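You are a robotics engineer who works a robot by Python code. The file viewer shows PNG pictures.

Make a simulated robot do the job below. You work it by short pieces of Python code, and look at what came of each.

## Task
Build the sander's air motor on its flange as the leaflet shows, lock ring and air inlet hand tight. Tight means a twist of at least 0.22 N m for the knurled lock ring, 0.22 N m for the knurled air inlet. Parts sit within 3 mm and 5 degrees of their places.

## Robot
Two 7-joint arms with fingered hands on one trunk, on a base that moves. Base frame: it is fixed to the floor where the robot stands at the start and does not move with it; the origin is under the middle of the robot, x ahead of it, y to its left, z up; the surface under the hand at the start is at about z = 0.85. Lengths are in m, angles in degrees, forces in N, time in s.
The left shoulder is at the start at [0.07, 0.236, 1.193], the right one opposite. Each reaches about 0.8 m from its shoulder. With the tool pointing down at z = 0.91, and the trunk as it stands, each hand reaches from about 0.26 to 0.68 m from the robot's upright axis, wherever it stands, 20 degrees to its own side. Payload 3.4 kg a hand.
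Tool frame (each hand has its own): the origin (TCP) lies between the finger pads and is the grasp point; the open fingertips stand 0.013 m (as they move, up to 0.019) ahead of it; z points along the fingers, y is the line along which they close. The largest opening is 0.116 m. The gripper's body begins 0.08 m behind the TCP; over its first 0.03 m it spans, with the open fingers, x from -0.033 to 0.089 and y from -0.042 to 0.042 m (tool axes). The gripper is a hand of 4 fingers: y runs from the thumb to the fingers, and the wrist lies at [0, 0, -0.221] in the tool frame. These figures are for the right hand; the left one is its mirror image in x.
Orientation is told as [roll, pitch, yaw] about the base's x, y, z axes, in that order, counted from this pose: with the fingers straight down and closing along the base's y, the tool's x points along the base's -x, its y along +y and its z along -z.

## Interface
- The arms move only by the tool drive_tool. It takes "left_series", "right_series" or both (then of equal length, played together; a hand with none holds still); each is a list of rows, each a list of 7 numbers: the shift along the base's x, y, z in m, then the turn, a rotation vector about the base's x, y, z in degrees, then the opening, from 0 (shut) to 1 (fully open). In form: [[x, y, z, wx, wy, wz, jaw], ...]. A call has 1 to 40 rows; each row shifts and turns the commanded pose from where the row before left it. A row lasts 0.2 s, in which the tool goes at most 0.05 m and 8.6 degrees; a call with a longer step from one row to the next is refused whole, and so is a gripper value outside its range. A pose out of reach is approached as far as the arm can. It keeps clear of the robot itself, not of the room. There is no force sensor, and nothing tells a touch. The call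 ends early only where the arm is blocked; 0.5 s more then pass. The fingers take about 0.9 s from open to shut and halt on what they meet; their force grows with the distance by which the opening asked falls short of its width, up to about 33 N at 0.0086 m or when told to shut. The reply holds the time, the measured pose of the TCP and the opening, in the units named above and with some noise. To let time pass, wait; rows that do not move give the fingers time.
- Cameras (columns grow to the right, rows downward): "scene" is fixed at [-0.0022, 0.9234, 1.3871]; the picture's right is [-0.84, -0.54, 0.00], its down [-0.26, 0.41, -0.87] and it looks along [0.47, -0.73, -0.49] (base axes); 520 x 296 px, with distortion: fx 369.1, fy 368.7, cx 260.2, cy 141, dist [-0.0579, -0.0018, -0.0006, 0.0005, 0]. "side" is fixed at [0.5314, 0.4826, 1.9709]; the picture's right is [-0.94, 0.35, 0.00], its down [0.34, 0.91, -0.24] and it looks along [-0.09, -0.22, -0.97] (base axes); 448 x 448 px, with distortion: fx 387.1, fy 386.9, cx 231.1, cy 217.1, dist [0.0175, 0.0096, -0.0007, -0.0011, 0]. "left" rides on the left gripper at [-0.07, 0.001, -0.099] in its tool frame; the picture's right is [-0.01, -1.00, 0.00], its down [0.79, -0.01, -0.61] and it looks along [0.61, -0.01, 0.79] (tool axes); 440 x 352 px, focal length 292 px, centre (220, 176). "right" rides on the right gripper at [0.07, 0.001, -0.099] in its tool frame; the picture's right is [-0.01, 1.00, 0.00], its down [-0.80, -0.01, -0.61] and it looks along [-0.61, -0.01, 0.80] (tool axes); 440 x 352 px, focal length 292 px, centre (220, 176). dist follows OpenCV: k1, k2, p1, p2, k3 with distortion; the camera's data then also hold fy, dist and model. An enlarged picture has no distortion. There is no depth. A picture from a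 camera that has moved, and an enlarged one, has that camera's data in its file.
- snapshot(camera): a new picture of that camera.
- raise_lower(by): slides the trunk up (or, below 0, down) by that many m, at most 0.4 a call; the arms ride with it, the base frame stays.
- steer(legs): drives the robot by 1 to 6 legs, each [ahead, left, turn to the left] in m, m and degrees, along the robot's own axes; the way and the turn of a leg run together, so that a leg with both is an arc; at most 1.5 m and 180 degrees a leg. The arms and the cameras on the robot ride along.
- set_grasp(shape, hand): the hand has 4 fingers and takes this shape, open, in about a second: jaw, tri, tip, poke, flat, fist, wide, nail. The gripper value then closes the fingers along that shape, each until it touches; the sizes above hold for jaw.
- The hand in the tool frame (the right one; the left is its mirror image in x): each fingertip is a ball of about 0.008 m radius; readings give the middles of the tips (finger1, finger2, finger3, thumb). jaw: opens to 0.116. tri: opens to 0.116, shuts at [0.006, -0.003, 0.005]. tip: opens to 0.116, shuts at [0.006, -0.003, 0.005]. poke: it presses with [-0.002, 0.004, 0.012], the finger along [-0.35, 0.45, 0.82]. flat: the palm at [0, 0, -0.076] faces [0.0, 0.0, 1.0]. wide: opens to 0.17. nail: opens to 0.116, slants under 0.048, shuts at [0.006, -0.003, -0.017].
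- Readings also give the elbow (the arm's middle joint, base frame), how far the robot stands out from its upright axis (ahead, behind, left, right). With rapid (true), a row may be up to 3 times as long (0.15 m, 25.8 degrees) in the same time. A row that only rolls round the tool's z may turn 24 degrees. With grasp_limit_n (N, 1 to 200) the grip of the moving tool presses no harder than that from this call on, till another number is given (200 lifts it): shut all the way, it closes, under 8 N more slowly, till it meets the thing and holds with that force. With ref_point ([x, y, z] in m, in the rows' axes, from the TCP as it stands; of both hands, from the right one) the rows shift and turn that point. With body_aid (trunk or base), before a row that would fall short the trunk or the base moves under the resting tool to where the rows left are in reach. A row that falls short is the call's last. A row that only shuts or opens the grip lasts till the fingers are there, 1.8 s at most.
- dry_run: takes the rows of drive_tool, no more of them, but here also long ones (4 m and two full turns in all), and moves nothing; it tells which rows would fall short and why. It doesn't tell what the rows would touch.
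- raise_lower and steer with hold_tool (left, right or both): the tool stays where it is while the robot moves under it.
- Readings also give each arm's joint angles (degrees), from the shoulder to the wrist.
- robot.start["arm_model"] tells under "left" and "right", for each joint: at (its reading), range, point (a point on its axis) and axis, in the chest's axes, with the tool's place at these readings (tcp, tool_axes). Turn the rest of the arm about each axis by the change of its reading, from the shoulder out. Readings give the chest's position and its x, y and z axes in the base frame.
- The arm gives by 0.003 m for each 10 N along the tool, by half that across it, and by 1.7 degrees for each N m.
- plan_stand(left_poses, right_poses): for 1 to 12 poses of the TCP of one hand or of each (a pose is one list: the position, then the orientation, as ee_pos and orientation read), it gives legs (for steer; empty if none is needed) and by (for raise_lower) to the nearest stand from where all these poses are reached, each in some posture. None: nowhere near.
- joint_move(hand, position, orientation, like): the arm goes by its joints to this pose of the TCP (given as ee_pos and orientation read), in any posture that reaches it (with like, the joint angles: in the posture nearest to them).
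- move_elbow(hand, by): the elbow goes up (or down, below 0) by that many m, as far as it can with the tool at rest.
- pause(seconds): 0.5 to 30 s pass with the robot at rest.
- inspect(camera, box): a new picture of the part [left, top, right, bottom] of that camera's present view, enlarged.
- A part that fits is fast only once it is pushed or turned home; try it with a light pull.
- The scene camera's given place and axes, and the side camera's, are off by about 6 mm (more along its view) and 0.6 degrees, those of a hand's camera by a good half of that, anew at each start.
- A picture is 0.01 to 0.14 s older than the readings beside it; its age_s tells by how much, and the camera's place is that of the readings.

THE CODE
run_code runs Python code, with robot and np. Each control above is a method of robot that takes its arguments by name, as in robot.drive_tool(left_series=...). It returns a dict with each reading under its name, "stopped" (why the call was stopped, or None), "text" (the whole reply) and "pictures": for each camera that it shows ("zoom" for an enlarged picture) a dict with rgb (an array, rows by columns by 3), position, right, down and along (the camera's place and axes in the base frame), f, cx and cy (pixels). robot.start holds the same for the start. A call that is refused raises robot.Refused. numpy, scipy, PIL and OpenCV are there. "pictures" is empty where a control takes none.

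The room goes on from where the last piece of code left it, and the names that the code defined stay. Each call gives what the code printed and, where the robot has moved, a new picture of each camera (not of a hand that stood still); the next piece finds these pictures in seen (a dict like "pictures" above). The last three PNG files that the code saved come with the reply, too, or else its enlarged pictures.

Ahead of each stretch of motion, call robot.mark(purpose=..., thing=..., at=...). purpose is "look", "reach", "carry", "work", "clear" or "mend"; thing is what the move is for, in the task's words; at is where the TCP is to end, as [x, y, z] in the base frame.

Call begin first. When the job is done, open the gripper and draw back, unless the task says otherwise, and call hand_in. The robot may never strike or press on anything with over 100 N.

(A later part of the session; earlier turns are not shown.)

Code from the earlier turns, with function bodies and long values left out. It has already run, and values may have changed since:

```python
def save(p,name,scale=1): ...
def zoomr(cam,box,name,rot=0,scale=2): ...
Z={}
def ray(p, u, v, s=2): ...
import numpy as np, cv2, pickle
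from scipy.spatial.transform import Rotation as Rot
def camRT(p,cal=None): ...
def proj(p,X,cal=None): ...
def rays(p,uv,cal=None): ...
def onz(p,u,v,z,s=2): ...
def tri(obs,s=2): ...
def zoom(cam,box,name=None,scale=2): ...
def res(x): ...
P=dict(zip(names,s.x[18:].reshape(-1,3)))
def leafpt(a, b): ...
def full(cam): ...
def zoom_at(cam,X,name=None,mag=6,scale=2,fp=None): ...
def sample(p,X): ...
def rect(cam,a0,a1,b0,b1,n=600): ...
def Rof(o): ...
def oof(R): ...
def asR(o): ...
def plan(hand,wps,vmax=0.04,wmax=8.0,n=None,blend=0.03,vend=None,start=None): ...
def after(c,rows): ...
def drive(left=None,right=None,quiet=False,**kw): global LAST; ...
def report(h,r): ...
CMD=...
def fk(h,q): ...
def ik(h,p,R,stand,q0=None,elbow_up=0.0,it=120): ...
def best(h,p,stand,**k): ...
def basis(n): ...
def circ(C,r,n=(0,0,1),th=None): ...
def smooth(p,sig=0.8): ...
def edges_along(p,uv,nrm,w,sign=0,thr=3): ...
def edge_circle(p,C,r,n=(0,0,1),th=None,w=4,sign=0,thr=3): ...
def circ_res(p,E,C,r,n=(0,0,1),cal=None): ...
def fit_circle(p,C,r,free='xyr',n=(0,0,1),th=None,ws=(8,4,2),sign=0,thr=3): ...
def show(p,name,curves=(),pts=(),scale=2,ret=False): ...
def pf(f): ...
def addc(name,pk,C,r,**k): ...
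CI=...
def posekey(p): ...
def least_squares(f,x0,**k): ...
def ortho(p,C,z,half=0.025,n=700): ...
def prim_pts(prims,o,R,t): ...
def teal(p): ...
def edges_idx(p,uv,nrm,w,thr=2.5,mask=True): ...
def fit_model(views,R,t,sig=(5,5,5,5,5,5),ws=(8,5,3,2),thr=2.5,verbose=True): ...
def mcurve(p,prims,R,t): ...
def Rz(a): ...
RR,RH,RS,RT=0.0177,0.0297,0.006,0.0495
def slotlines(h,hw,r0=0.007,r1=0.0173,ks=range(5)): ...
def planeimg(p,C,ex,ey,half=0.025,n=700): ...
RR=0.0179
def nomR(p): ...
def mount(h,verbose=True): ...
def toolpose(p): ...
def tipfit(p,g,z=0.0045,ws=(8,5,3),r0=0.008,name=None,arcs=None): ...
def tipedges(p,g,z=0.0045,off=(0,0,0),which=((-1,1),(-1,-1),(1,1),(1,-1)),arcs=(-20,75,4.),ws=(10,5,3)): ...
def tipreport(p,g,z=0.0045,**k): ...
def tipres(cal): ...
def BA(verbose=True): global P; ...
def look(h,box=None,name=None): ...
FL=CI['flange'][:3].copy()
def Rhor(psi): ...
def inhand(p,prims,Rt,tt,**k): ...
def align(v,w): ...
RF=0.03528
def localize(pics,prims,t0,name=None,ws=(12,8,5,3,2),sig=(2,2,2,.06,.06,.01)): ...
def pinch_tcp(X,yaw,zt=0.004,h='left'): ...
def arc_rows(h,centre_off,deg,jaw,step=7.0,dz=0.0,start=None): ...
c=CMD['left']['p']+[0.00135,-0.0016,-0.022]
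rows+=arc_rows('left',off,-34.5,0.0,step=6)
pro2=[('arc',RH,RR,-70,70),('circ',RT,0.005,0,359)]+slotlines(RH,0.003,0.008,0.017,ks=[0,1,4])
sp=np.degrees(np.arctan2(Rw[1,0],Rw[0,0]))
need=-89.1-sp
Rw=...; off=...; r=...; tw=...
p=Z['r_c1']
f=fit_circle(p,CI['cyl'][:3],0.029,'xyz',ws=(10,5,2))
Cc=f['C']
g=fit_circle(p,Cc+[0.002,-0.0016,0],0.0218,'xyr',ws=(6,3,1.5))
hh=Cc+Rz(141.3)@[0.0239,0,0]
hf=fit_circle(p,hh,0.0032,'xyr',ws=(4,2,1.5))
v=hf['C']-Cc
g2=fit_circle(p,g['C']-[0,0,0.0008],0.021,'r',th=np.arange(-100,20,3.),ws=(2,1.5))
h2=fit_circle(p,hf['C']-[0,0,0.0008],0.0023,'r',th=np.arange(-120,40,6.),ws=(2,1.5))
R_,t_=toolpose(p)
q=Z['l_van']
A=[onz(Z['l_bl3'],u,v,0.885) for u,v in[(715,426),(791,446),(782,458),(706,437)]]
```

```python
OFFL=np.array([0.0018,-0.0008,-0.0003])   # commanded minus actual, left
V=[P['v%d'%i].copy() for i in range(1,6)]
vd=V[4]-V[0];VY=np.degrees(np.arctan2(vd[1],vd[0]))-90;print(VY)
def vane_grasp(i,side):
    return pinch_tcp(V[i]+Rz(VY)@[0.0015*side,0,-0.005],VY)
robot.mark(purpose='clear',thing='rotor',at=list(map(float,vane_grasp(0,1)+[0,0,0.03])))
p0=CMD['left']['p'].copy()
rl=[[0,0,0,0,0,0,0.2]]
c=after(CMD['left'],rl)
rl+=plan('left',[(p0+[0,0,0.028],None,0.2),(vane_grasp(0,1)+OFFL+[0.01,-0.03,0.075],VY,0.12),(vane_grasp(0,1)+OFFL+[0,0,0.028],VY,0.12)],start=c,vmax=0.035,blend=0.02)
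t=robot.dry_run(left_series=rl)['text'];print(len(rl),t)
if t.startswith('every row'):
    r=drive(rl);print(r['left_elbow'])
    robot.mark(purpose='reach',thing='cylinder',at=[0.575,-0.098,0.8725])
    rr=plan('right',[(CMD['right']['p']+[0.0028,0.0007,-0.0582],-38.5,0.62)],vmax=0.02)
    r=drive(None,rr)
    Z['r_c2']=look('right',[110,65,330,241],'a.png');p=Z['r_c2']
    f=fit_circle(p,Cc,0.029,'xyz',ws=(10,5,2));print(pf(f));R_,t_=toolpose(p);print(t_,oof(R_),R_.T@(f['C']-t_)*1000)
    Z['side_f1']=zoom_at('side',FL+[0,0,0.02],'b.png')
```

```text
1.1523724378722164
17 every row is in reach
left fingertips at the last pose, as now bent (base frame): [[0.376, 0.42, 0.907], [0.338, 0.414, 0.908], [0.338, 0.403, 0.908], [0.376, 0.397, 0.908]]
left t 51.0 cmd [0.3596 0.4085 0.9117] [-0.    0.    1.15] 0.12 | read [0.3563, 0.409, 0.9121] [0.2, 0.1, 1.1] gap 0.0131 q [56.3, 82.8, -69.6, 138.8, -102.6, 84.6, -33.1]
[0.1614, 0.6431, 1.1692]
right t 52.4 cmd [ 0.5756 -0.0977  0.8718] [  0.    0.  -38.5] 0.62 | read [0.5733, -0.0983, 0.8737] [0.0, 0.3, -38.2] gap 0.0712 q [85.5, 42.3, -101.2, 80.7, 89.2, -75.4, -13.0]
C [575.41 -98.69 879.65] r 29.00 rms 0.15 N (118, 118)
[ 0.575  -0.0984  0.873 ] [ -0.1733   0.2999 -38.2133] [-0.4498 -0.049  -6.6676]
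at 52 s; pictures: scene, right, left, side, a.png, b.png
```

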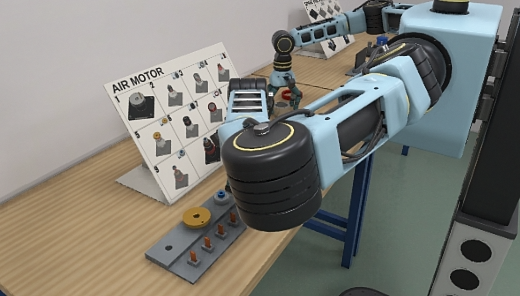

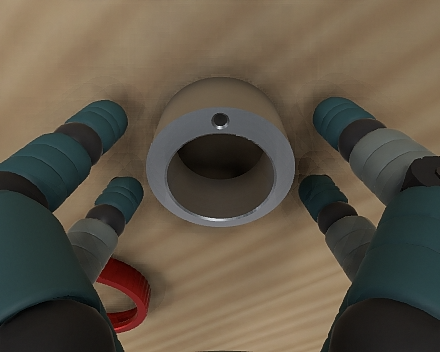

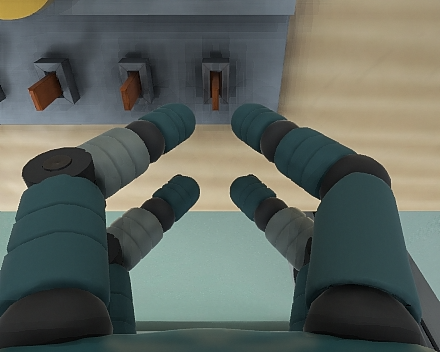

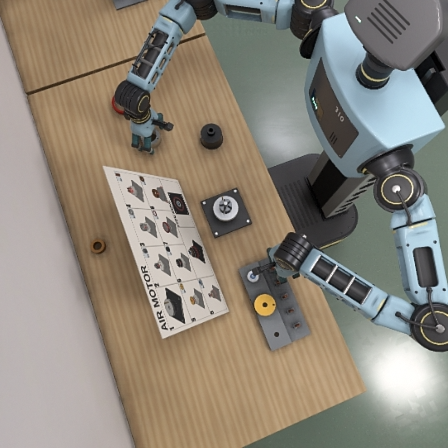

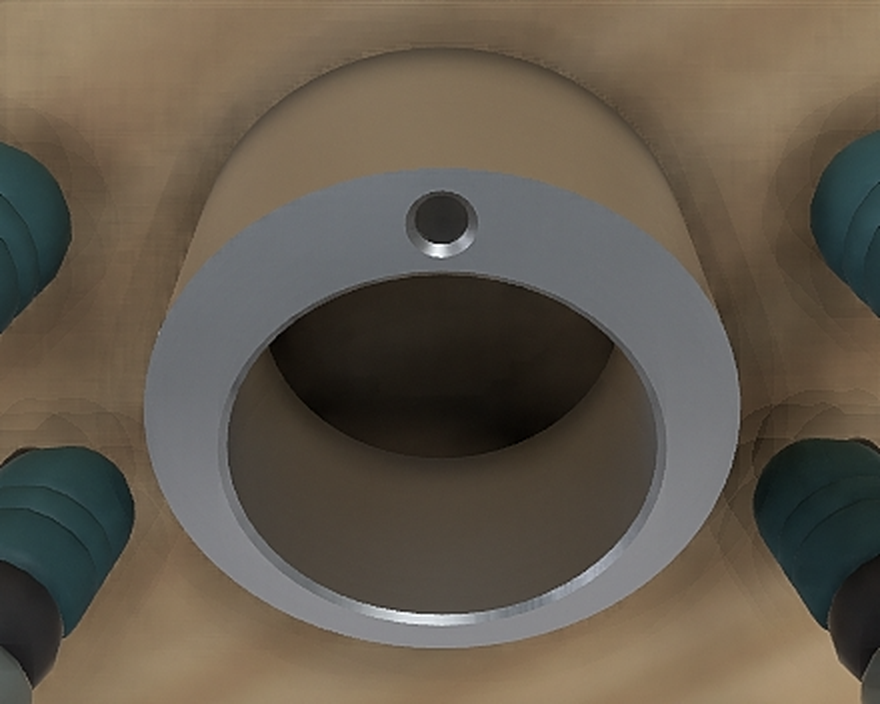

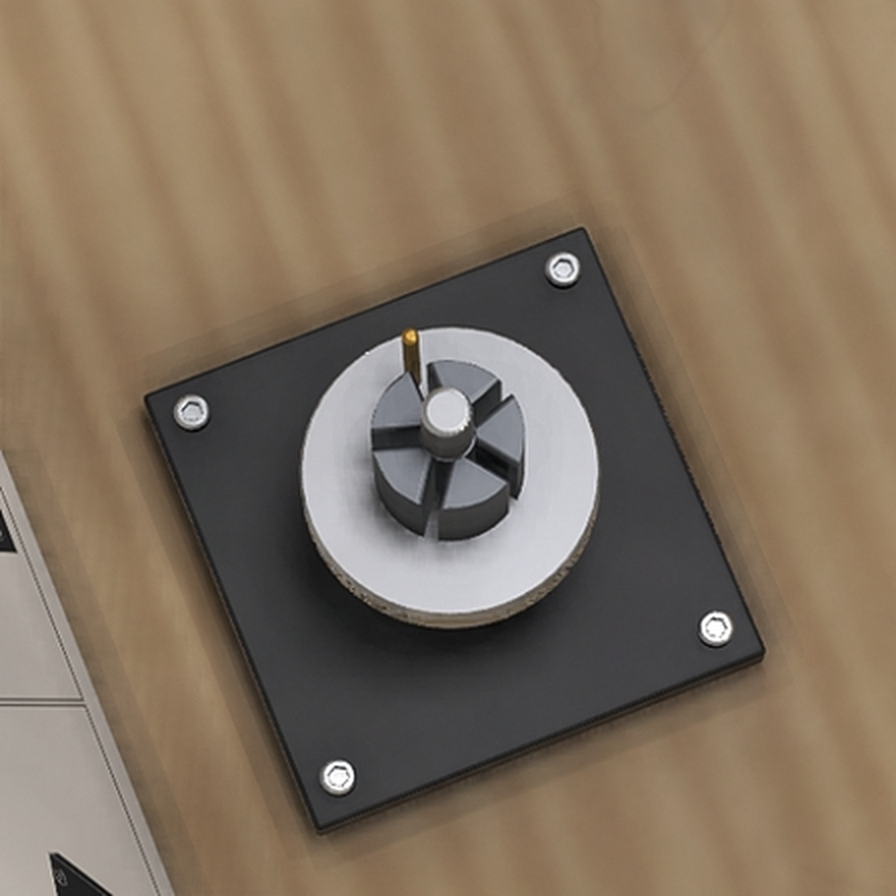

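```python
CH=0.0300;PR=0.02385
prcy=[('circ',CH,0.029,0,359),('circ',CH,0.00312,0,359,(PR,0)),('arc',0,0.029,-45,45),('arc',CH,0.0223,-60,60,(-0.003,0))]
Rc0,tc0=fit_model([(Z['r_c2'],prcy)],Rz(141.2),f['C']-[0,0,CH],sig=(1,1,1,1,1,2),ws=(5,3,2))
R_,t_=toolpose(Z['r_c2']);Rci,tci=R_.T@Rc0,R_.T@(tc0-t_);print(tci*1000)
r=drive(None,[[0,0,0,0,0,0,0.0]],grasp_limit_n=20);print(r['right_fingertips'])
robot.mark(purpose='carry',thing='cylinder',at=[0.4413,0.2054,0.933])
r=drive(None,plan('right',[(CMD['right']['p']+[0,0,0.04],None,0)],vmax=0.02));print(r['right_fingertips'])
Z['r_c3']=look('right',[110,65,330,241])
Rci,tci,Rw,tw=inhand(Z['r_c3'],prcy,Rci,tci,sig=(2,2,2,2,2,3),ws=(10,6,3,2))
show(Z['r_c3'],'a.png',[mcurve(Z['r_c3'],prcy,Rw,tw)])
```

```text
t [575.35 -98.69 849.69] axis tilt(x,y) [0.13 0.04] spin 141.28 n 283 / 295 rms 0.16 sd [0.04 0.04 0.04] [0.07 0.06 0.1 ]
[-0.5574  0.0023 23.297 ]
right t 54.2 cmd [ 0.5756 -0.0977  0.8718] [  0.    0.  -38.5] 0.0 | read [0.5744, -0.0973, 0.8722] [0.0, 0.2, -38.2] gap 0.0421 q [85.5, 42.4, -101.2, 80.9, 89.0, -75.3, -12.9]
[[0.0189, 0.028, 0.004], [-0.0193, 0.0288, 0.0037], [-0.0191, -0.0286, 0.004], [0.019, -0.0262, 0.0044]]
right t 55.8 cmd [ 0.5756 -0.0977  0.9118] [  0.    0.  -38.5] 0.0 | read [0.5745, -0.0995, 0.9133] [0.0, 0.2, -38.2] gap 0.0419 q [88.9, 44.0, -98.9, 83.4, 90.5, -80.2, -12.3]
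[[0.0189, 0.028, 0.004], [-0.0188, 0.0286, 0.0036], [-0.0191, -0.0286, 0.004], [0.0202, -0.0269, 0.0037]]
t [574.   -98.88 890.7 ] axis tilt(x,y) [ 0.25 -0.15] spin 140.28 n 208 / 211 rms 0.14 sd [0.06 0.05 0.06] [0.08 0.08 0.1 ]
  in tool [-0.34  0.16 22.49] axis [ -0.06   0.08 -57.3 ]
at 56 s; pictures: scene, right, side, a.png
```

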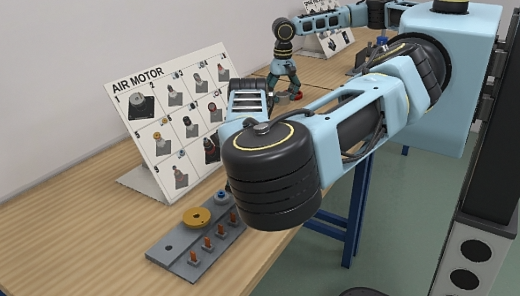

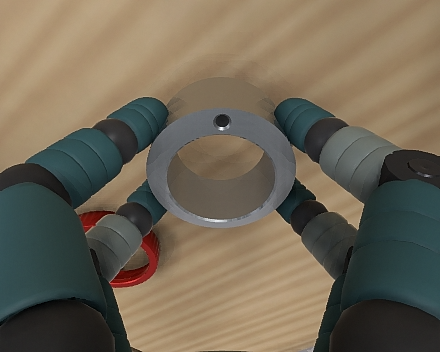

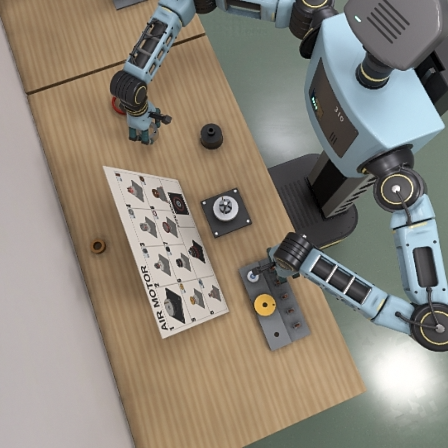

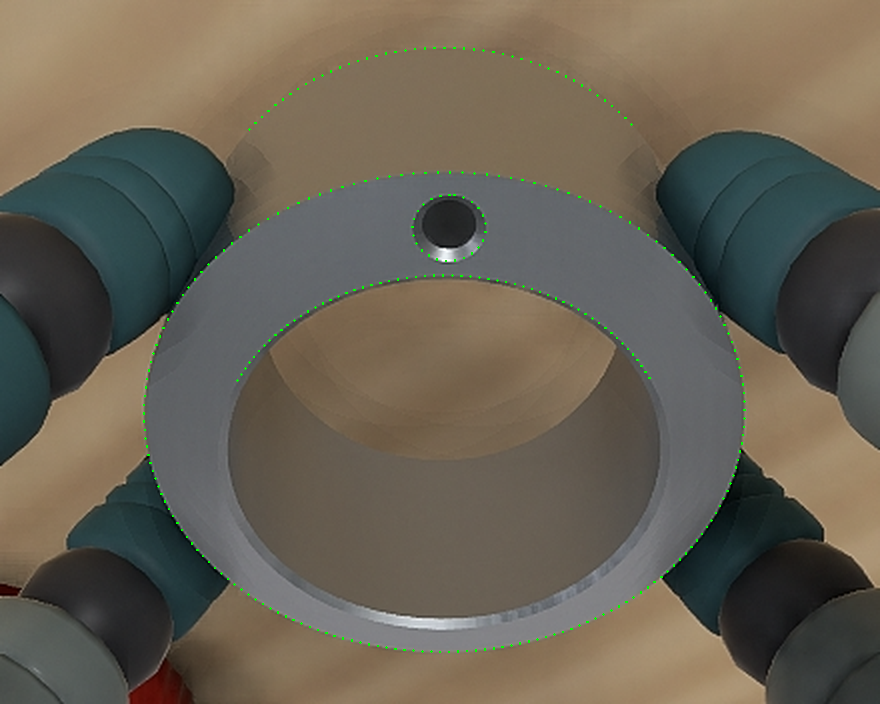

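```python
OFFR=np.array([0.001,0.0007,-0.001])
H=np.array([FL[0],FL[1],0.9505+0.0225])+OFFR
rr=plan('right',[([0.555,-0.07,0.99],-20,0),([0.48,0.06,1.005],35,0),([H[0],H[1],1.005],[0,0,92.1],0),(H,[0,0,92.1],0)],vmax=0.03,wmax=7.5,blend=0.025)
t=robot.dry_run(right_series=rr)['text'];print(len(rr),t)
if t.startswith('every row'):
    r=drive(None,rr);print(r['right_fingertips'],r['right_elbow'])
    Z['r_c4']=look('right',[110,65,330,241],'a.png');Z['r_c4b']=look('right',[130,15,310,159],'b.png')
    Z['s_c4']=zoom_at('scene',FL+[0,0,0.03],'c.png')
```

```text
21 every row is in reach
right fingertips at the last pose, as now bent (base frame): [[0.413, 0.186, 0.968], [0.412, 0.224, 0.968], [0.469, 0.226, 0.968], [0.468, 0.187, 0.968]]
right t 60.7 cmd [0.4423 0.2061 0.972 ] [ 0.   0.  92.1] 0.0 | read [0.4412, 0.2072, 0.9731] [0.2, 0.3, 92.1] gap 0.0421 q [93.2, 5.1, -93.3, 89.7, 93.1, -87.2, -97.6]
[[0.0189, 0.028, 0.004], [-0.0189, 0.0289, 0.0037], [-0.0191, -0.0286, 0.004], [0.0182, -0.027, 0.0037]] [0.3813, -0.0945, 1.2091]
at 61 s; pictures: scene, right, side, a.png, b.png, c.png
```

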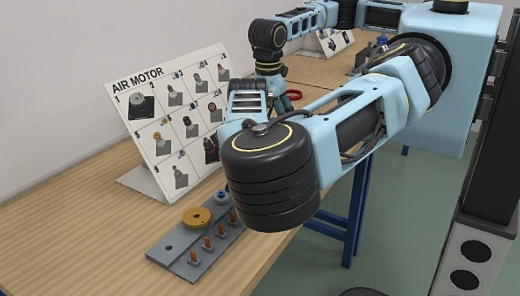

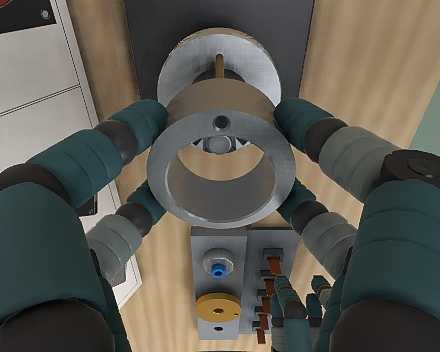

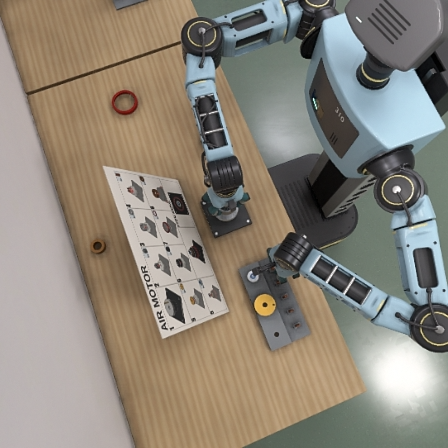

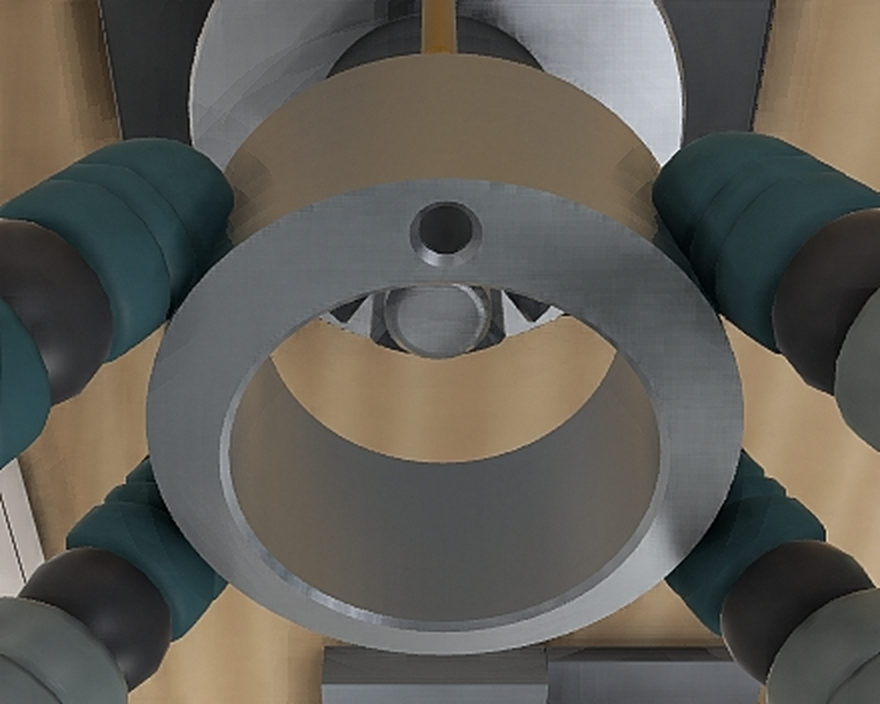

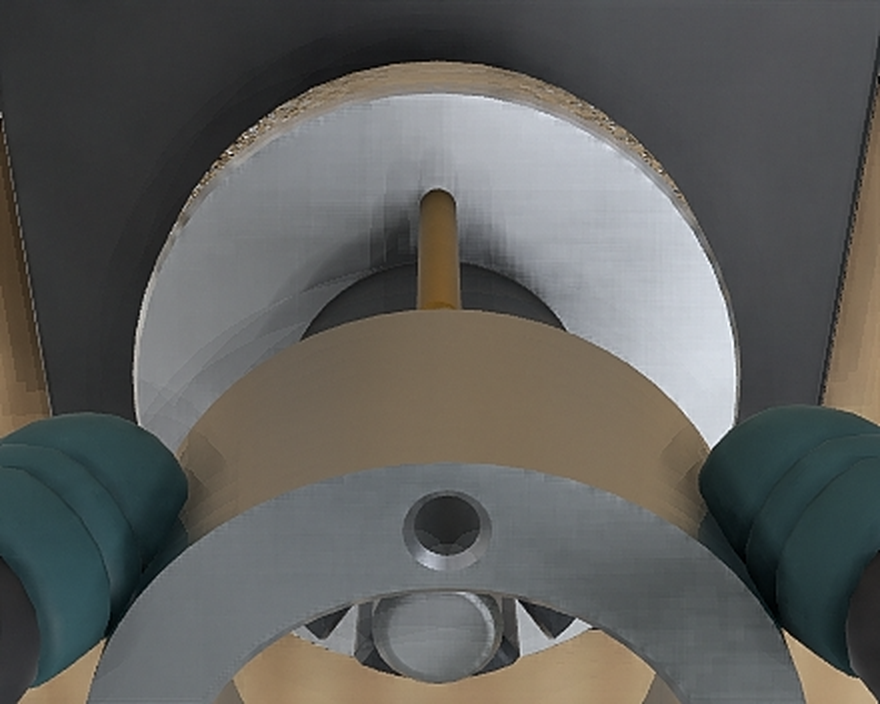

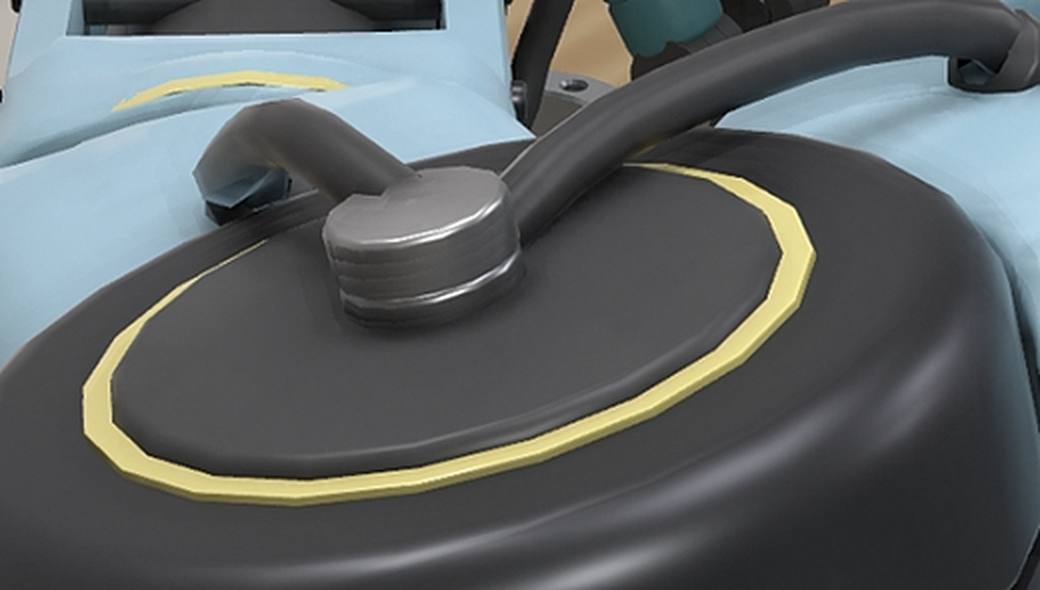

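```python
PA=-89.1;pinxy=tuple((Rz(PA)@[PR,0,0])[:2])
prf=[('arc',0,RF,-100,100),('arc',0,0.002,-70,70,pinxy),('sil',0.002,0.002,0.024,1,pinxy),('sil',0.002,0.002,0.024,-1,pinxy),('arc',RT,0.005,70,290),('arc',0,RR,-50,-12),('arc',0,RR,12,50)]
d=localize([Z['r_c4b'],Z['r_c4']],prf,FL,'a.png')
Rci,tci,Rw,tw=inhand(Z['r_c4'],prcy,Rci,tci,sig=(2,2,2,2,2,3),ws=(10,6,3,2))
print('centre',(tw-FL)*1000,'hole-pin',(tw+Rw@[PR,0,0]-FL-np.r_[pinxy,0])*1000)
R_,t_=toolpose(Z['r_c4']);print(t_,oof(R_))
Z['side_c4']=zoom_at('side',FL+[0,0,0.04])
show(Z['side_c4'],'b.png',[circ(tw+Rw@[0,0,CH],0.029),circ(tw,0.029),circ(FL,RF)])
print(proj(Z['s_c4'],tw+Rw@[PR,0,CH])*2)
```

```text
t [442.15 204.91 910.88] axis tilt(x,y) [-0.01 -0.  ] spin -0.0 n 85 / 102 rms 0.32 sd [0.03 0.15 0.53] [0.06 0.06 0.01]
  dpose [-0.83  0.45 -0.88] [-0.    0.01  0.  ]
t [436.6  206.55 948.31] axis tilt(x,y) [0.02 0.48] spin -88.59 n 227 / 233 rms 0.18 sd [0.04 0.04 0.05] [0.05 0.09 0.11]
  in tool [-0.85  0.19 22.52] axis [ -0.12   0.09 -57.3 ]
centre [-4.7012  1.1913 38.3232] hole-pin [-4.489   1.1964 38.5235]
[0.4369 0.2058 0.9708] [ 0.1312  0.3582 92.1184]
[593.5854  98.5318]
at 61 s; pictures: a.png, b.png
```

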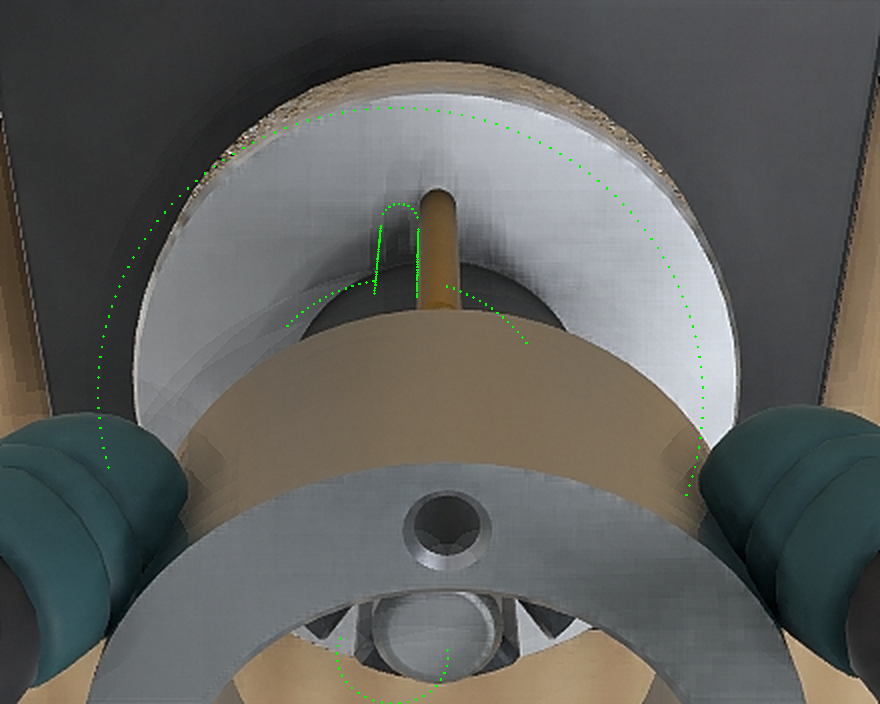

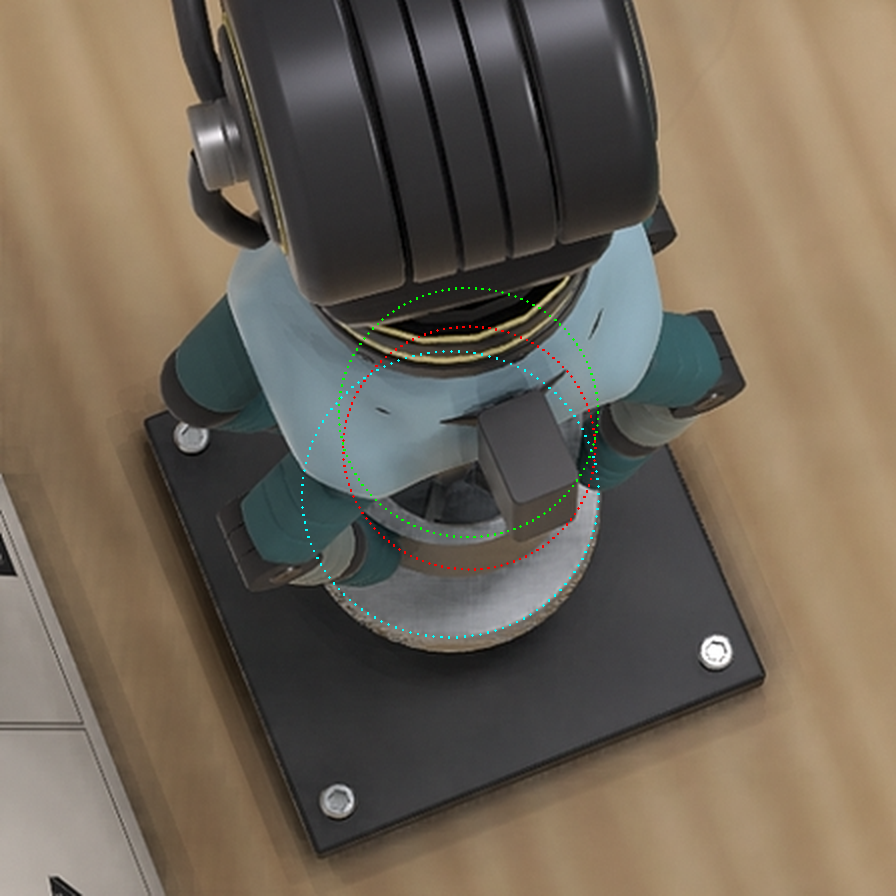

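```python
def coarse(p,prims,R,t,rng=30,cap=8):
    """image-plane search; returns shifted t"""
    Rc,o=camRT(p);Pm,Tm=prim_pts(prims,o,R,t);X=Pm@R.T+t;uv=proj(p,X);tg=proj(p,X+1e-4*Tm@R.T)-uv
    nr=np.c_[tg[:,1],-tg[:,0]];nr/=np.linalg.norm(nr,axis=1,keepdims=True)
    im=smooth(p,1.5);gy,gx=np.gradient(im,axis=(0,1));H,W=im.shape[:2];dep=(X-o)@Rc[:,2];dm=dep.mean();bad=teal(p)
    best=[]
    for dv in np.arange(-rng,rng+1,1.5):
        du=np.arange(-rng,rng+1,1.5)
        U=np.rint(uv[None,:,0]-.5+du[:,None]*dm/dep).astype(int);Vv=np.rint(uv[None,:,1]-.5+dv*dm/dep+0*du[:,None]).astype(int)
        ok=(U>=0)&(U<W)&(Vv>=0)&(Vv<H);U=np.clip(U,0,W-1);Vv=np.clip(Vv,0,H-1)
        gn=np.linalg.norm(gx[Vv,U]*nr[None,:,0,None]+gy[Vv,U]*nr[None,:,1,None],axis=-1);gt=np.linalg.norm(gx[Vv,U]*nr[None,:,1,None]-gy[Vv,U]*nr[None,:,0,None],axis=-1)
        s=(np.clip(gn-1.5*gt,0,cap)*ok*~bad[Vv,U]).sum(1);i=s.argmax();best.append((s[i],du[i],dv))
    _,du,dv=max(best);return t+(Rc[:,0]*du+Rc[:,1]*dv)*dm/p['f']
def localize(pics,prims,t0,name=None,ws=(5,3,2,1.5),sig=(2,2,2,.06,.06,.01),R0_=np.eye(3),verbose=True):
    for p in pics: p.pop('dpose',None)
    t1=coarse(pics[0],prims,R0_,t0)
    R,t=fit_model([(p,prims) for p in pics],R0_,t1,sig=sig,ws=ws,verbose=verbose)
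    if name: show(pics[0],name,[mcurve(pics[0],prims,R,t)])
    Q=R0_@R.T;o=np.array(pics[0]['position']);d=np.r_[t0+Q@(o-t)-o,Rot.from_matrix(Q).as_rotvec()]
    for p in pics: p['dpose']=d
    if verbose: print('  dpose',(d[:3]*1000).round(2),np.degrees(d[3:]).round(2))
    return d
d=localize([Z['r_c4b'],Z['r_c4']],prf,FL,'a.png')
Rci,tci,Rw,tw=inhand(Z['r_c4'],prcy,Rci,tci,sig=(2,2,2,2,2,3),ws=(10,6,3,2))
print('centre',(tw-FL)*1000,'hole-pin',(tw+Rw@[PR,0,0]-FL-np.r_[pinxy,0])*1000)
R_,t_=toolpose(Z['r_c4']);print(t_,oof(R_))
show(Z['side_c4'],None,[circ(tw+Rw@[0,0,CH],0.029),circ(tw,0.029),circ(FL,RF)],scale=4).crop((500,700,1400,1400)).save('b.png')
print(proj(Z['s_c4'],tw+Rw@[PR,0,CH])*2)
```

```text
t [438.14 203.08 909.7 ] axis tilt(x,y) [-0.02  0.01] spin 0.0 n 182 / 221 rms 0.29 sd [0.02 0.06 0.19] [0.06 0.05 0.01]
  dpose [3.22 2.25 0.28] [ 0.01  0.02 -0.  ]
t [440.62 208.37 949.49] axis tilt(x,y) [0.03 0.47] spin -88.59 n 227 / 233 rms 0.18 sd [0.04 0.04 0.05] [0.05 0.09 0.11]
  in tool [-0.85  0.18 22.52] axis [ -0.12   0.09 -57.3 ]
centre [-0.6811  3.0098 39.5023] hole-pin [-0.4684  3.0149 39.6972]
[0.4409 0.2077 0.972 ] [ 0.1443  0.3451 92.118 ]
[572.9592  92.2995]
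at 61 s; pictures: a.png, b.png
```

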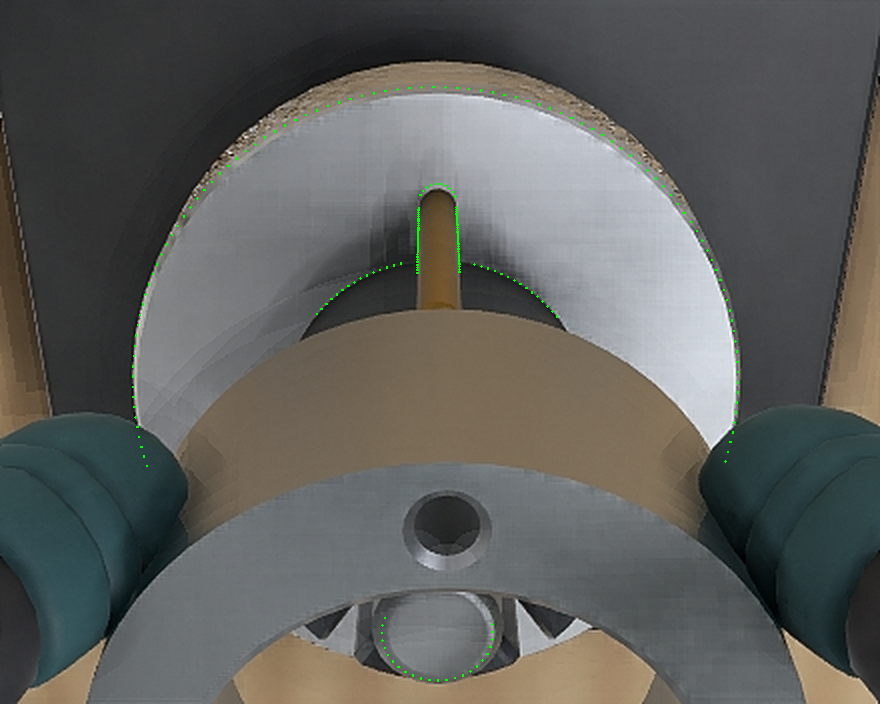

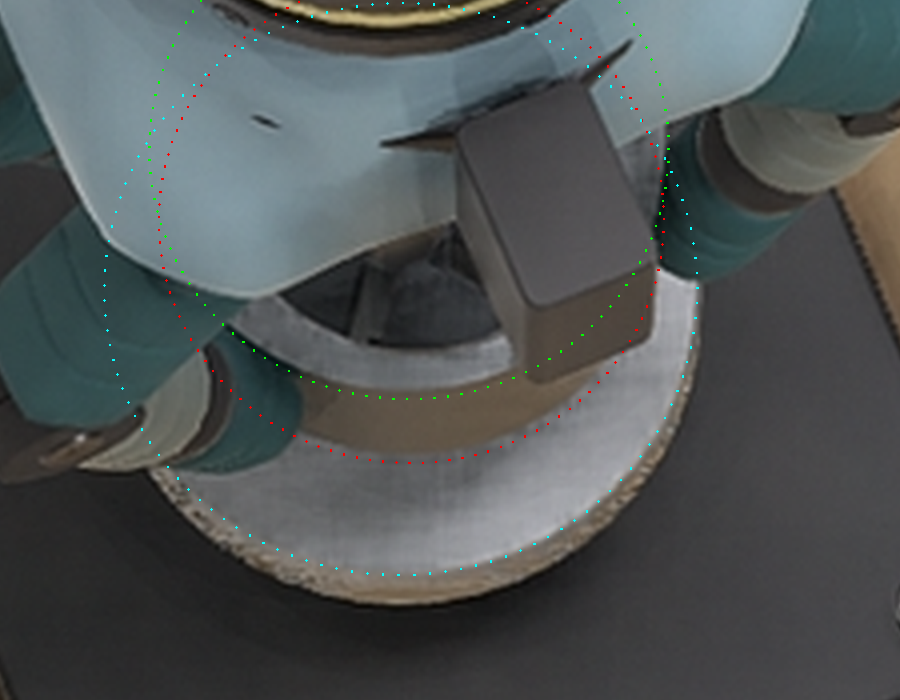

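```python
zz=look('right',[185,25,259,84],'a.png');zz2=look('right',[150,55,224,114],'b.png')
R3,t3=fit_model([(Z['side_c4'],[('arc',CH,0.029,-45,20),('arc',0,0.029,-30,35),('arc',CH,0.029,75,100),('arc',CH,0.029,-100,-75)])],Rw,tw+[0,-0.0009,0.0012],sig=(.3,2,.01,.01,.01,.01),ws=(3,2,1.5));print((t3-FL)*1000)
f=fit_circle(Z['side_c4'],FL,RF,'xy',th=np.arange(30,170,2.),ws=(3,2));print(pf(f),FL)
show(Z['side_c4'],None,[circ(t3+Rw@[0,0,CH],0.029),circ(t3,0.029),circ(FL,RF)],scale=4).crop((500,700,1400,1400)).save('c.png')
print(tri([(Z['s_c4'],573,86),(Z['r_c4'],447,232)]),tw+Rw@[PR,0,CH])
```

```text
t [440.64 207.48 950.69] axis tilt(x,y) [0.03 0.47] spin -88.59 n 57 / 57 rms 0.19 sd [0.11 0.06 0.01] [0.01 0.01 0.01]
[-0.6591  2.1239 40.7023]
C [441.14 205.24 909.99] r 35.28 rms 0.20 N (53, 56) [0.4413 0.2054 0.91  ]
(array([0.4414, 0.1841, 0.9808]), [0.24, 0.24]) [0.4412 0.1848 0.9797]
at 61 s; pictures: a.png, b.png, c.png
```

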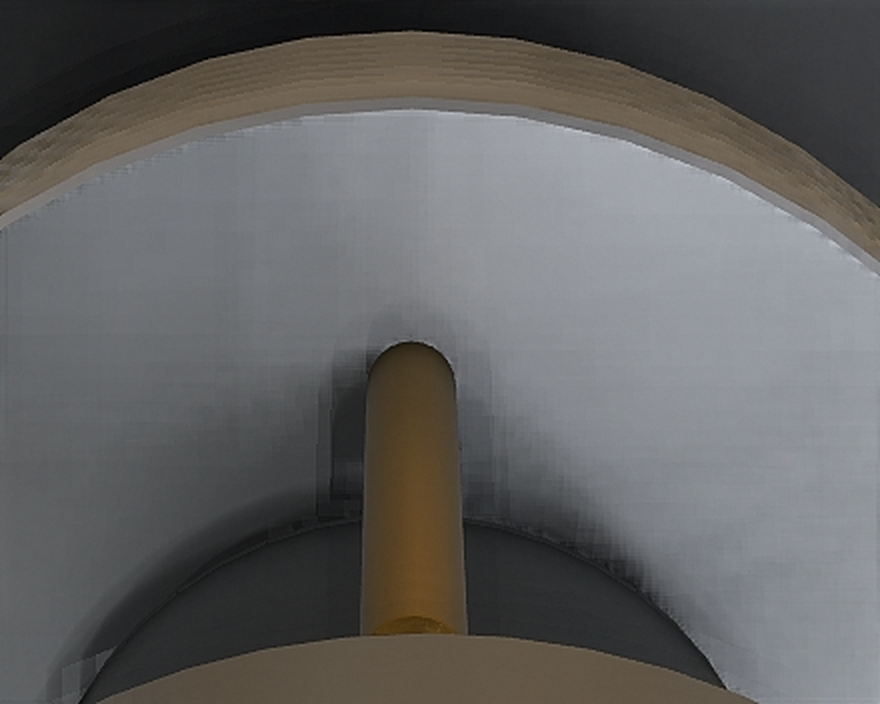

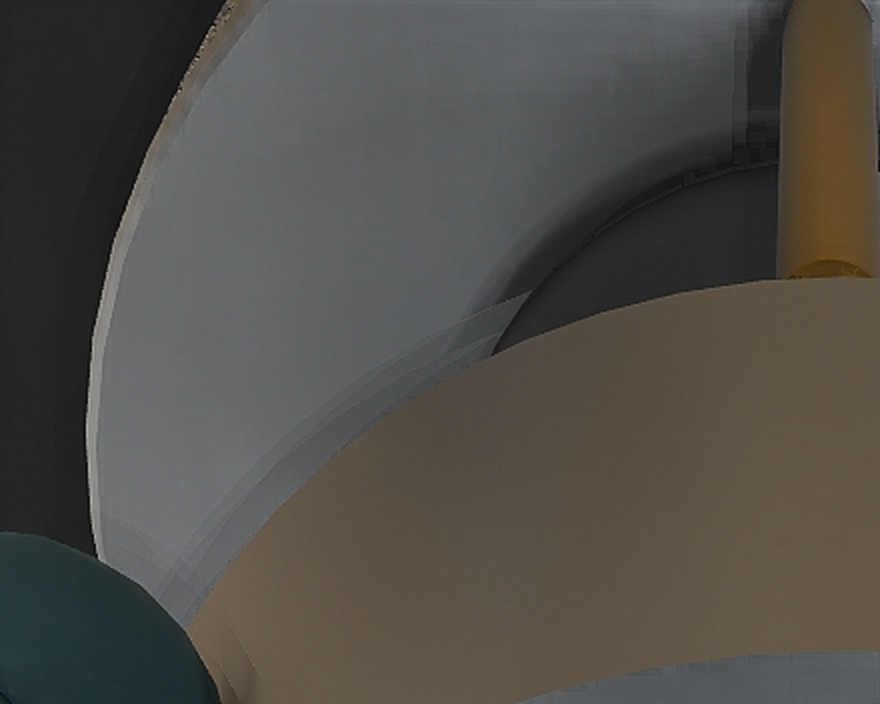

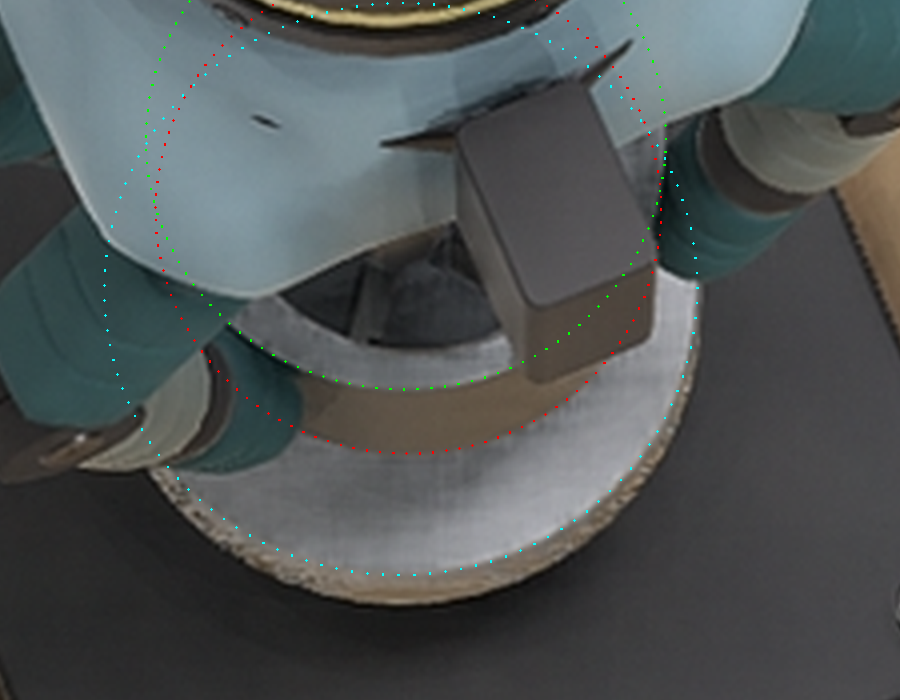

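```python
def rimprims(a=55,s0=78,s1=100): return [('arc',0,0.03495,-a,a),('arc',-0.0005,0.03545,s0,s1),('arc',-0.0005,0.03545,-s1,-s0)]
prf=rimprims()+[('arc',0,0.002,-70,70,pinxy),('sil',0.002,0.002,0.024,1,pinxy),('sil',0.002,0.002,0.024,-1,pinxy),('arc',RT-0.001,0.006,100,260)]
d=localize([Z['r_c4b'],Z['r_c4']],prf,FL,'a.png')
Rci,tci,Rw,tw=inhand(Z['r_c4'],prcy,Rci,tci,sig=(2,2,2,2,2,3),ws=(10,6,3,2))
print('centre',(tw-FL)*1000)
def correct(h,p,Rw,tw,Rg,tg,gainR=1.0):
    """new commanded pose that takes the held thing from (Rw,tw) to (Rg,tg)"""
    R_,t_=toolpose(p);w=Rot.from_matrix(Rg@Rw.T).as_rotvec()*gainR;Q=Rot.from_rotvec(w).as_matrix()
    dp=tg-(t_+Q@(tw-t_));return CMD[h]['p']+dp,Q@CMD[h]['R']
tw_=FL+np.array([-0.0006,0.0022,0.0406])
pn,Rn=correct('right',Z['r_c4'],Rw,tw_,Rz(PA),FL+[0,0,0.038]);print(pn-CMD['right']['p'],oof(Rn))
r=drive(None,plan('right',[(pn,Rn,0)],n=2))
Z['r_c5']=look('right',[110,65,330,241]);Z['r_c5b']=look('right',[130,15,310,159])
d=localize([Z['r_c5b'],Z['r_c5']],prf,FL,'b.png')
Rci,tci,Rw,tw=inhand(Z['r_c5'],prcy,Rci,tci,sig=(2,2,2,2,2,3),ws=(10,6,3,2))
print('centre',(tw-FL)*1000,'hole-pin',(tw+Rw@[PR,0,0]-FL-np.r_[pinxy,0])*1000)
Z['side_c5']=zoom_at('side',FL+[0,0,0.04])
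R3,t3=fit_model([(Z['side_c5'],[('arc',CH,0.029,-45,20),('arc',0,0.029,-30,35),('arc',CH,0.029,75,100),('arc',CH,0.029,-100,-75)])],Rw,tw,sig=(.3,2,.01,.01,.01,.01),ws=(3,2,1.5));print((t3-FL)*1000)
```

```text
t [438.13 203.43 909.12] axis tilt(x,y) [-0.02 -0.  ] spin -0.0 n 181 / 197 rms 0.25 sd [0.02 0.04 0.11] [0.06 0.04 0.01]
  dpose [3.23 1.94 0.88] [-0.    0.02  0.  ]
t [440.63 208.02 950.07] axis tilt(x,y) [0.03 0.48] spin -88.59 n 227 / 233 rms 0.18 sd [0.04 0.04 0.05] [0.05 0.09 0.11]
  in tool [-0.85  0.18 22.52] axis [ -0.12   0.09 -57.3 ]
centre [-0.6754  2.6667 40.0814]
[ 0.0006 -0.0024 -0.0026] [-0.0514 -0.483  91.5885]
right t 61.7 cmd [0.4429 0.2037 0.9694] [-0.05 -0.48 91.59] 0.0 | read [0.4413, 0.2038, 0.9698] [-0.1, -0.3, 91.5] gap 0.0419 q [92.8, 6.0, -93.4, 90.6, 92.6, -86.5, -97.2]
t [440.49 203.95 910.64] axis tilt(x,y) [-0.02 -0.  ] spin 0.0 n 181 / 200 rms 0.28 sd [0.02 0.05 0.14] [0.06 0.05 0.01]
  dpose [ 0.87  1.41 -0.65] [-0.    0.02 -0.  ]
t [441.2  205.7  946.94] axis tilt(x,y) [-0.09 -0.24] spin -89.03 n 229 / 239 rms 0.17 sd [0.04 0.04 0.05] [0.05 0.09 0.11]
  in tool [-0.85  0.19 22.53] axis [ -0.13   0.08 -57.3 ]
centre [-0.1022  0.3453 36.9524] hole-pin [-0.0722  0.346  36.8519]
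t [441.26 205.19 946.94] axis tilt(x,y) [-0.09 -0.24] spin -89.03 n 62 / 62 rms 0.19 sd [0.1  0.06 0.01] [0.01 0.01 0.01]
[-0.0412 -0.1643 36.9524]
at 62 s; pictures: scene, right, side, a.png, b.png
```

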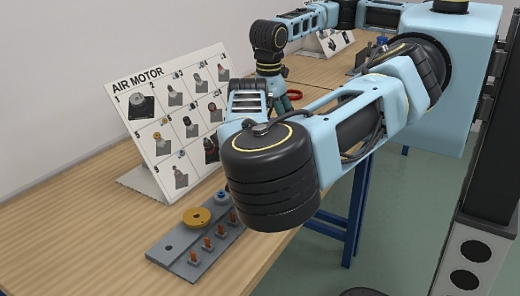

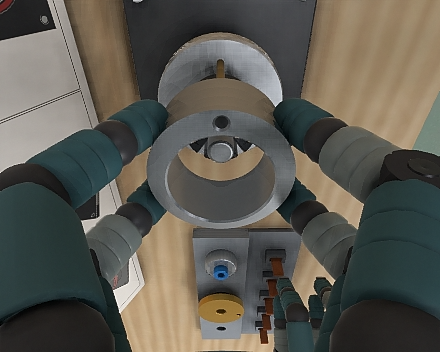

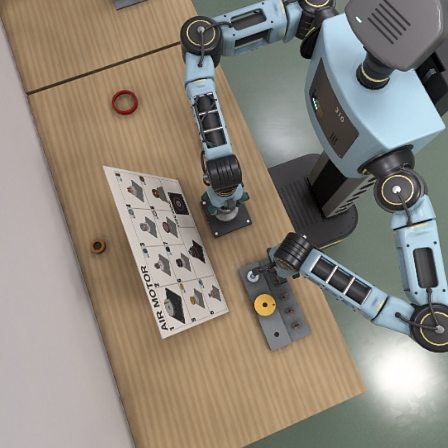

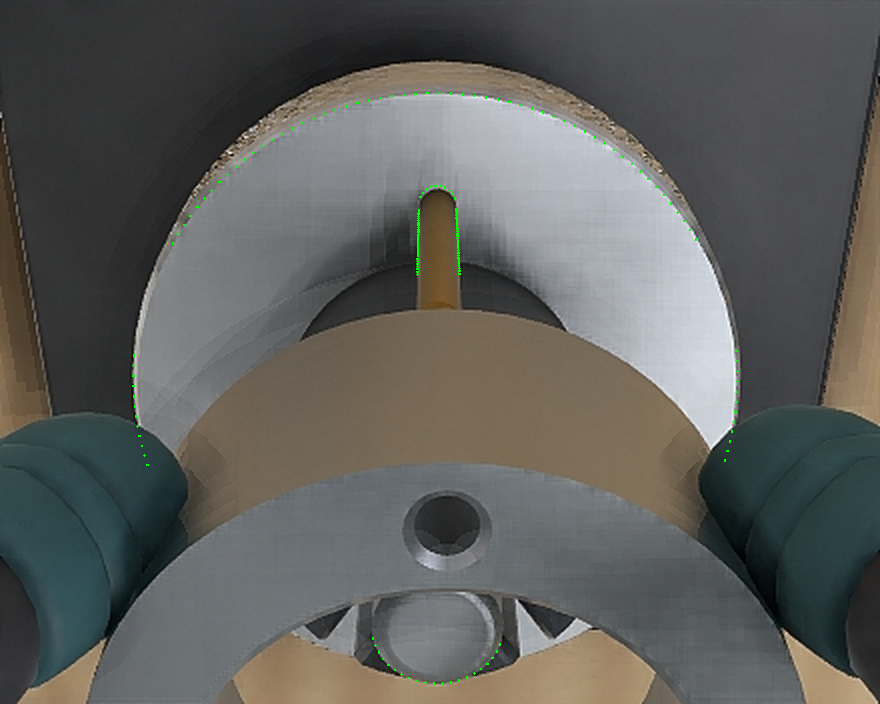

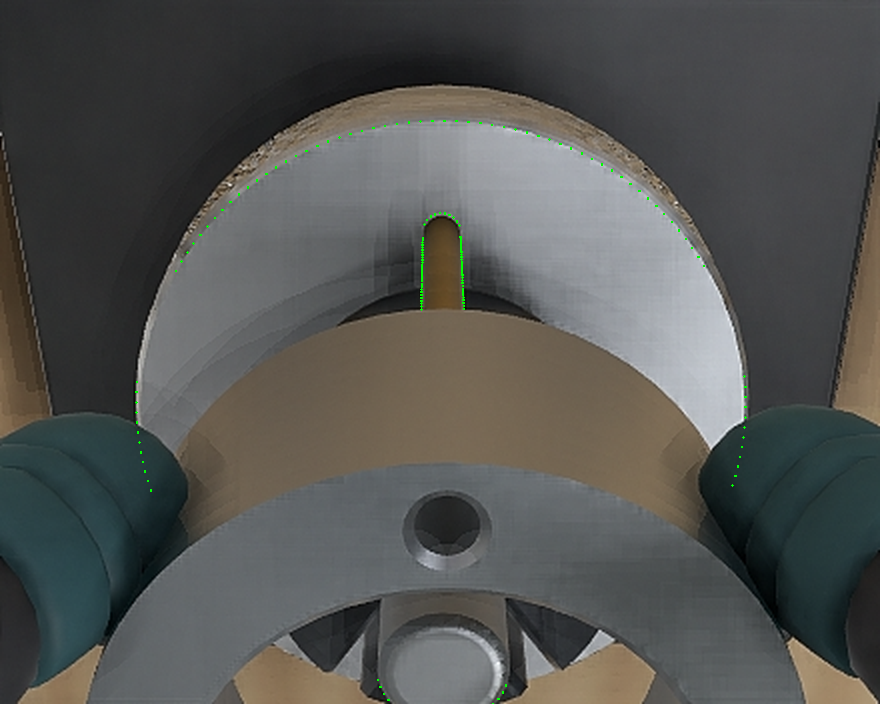

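```python
r=drive(None,plan('right',[(CMD['right']['p']+[0,0,-0.012],None,0)],vmax=0.004))
Z['r_c6']=look('right',[110,65,330,241]);Z['r_c6b']=look('right',[120,20,320,180])
prf2=rimprims()+[('arc',RT-0.001,0.006,100,260)]
d=localize([Z['r_c6b'],Z['r_c6']],prf2,FL,'a.png')
R1,t1,Rw,tw=inhand(Z['r_c6'],prcy,Rci,tci,sig=(2,2,2,2,2,3),ws=(10,6,3,2))
print('centre',(tw-FL)*1000)
slip=np.linalg.norm(t1-tci);hgt=tw[2]-FL[2]
if slip<0.0008 and hgt<0.0268:
    r=drive(None,plan('right',[(CMD['right']['p']+[0,0,-(hgt+0.0008)],None,0)],vmax=0.007))
    Z['r_c7']=look('right',[110,55,330,231],'b.png')
    d=localize([Z['r_c7']],[('arc',0,0.03495,-45,45),('arc',RT-0.001,0.006,100,260),('circ',RH,RR,0,359)],FL,'c.png')
    R1,t1,Rw,tw=inhand(Z['r_c7'],prcy,R1,t1,sig=(2,2,2,2,2,3),ws=(10,6,3,2));print('centre',(tw-FL)*1000)
```

```text
right t 63.4 cmd [0.4429 0.2037 0.9574] [-0.05 -0.48 91.59] 0.0 | read [0.4411, 0.2037, 0.959] [-0.1, -0.3, 91.5] gap 0.0419 q [91.7, 6.0, -94.2, 90.6, 91.5, -85.5, -97.1]
t [437.92 201.57 905.8 ] axis tilt(x,y) [-0. -0.] spin -0.0 n 53 / 61 rms 0.37 sd [0.05 0.07 0.26] [0.06 0.05 0.01]
  dpose [3.39 3.79 4.2 ] [-0.  0.  0.]
t [441.05 207.91 940.2 ] axis tilt(x,y) [-0.08 -0.09] spin -89.14 n 222 / 231 rms 0.17 sd [0.04 0.04 0.05] [0.05 0.09 0.11]
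  in tool [-0.87  0.18 22.54] axis [ -0.14   0.06 -57.3 ]
centre [-0.2485  2.5556 30.2067]
at 63 s; pictures: scene, right, side, a.png
```

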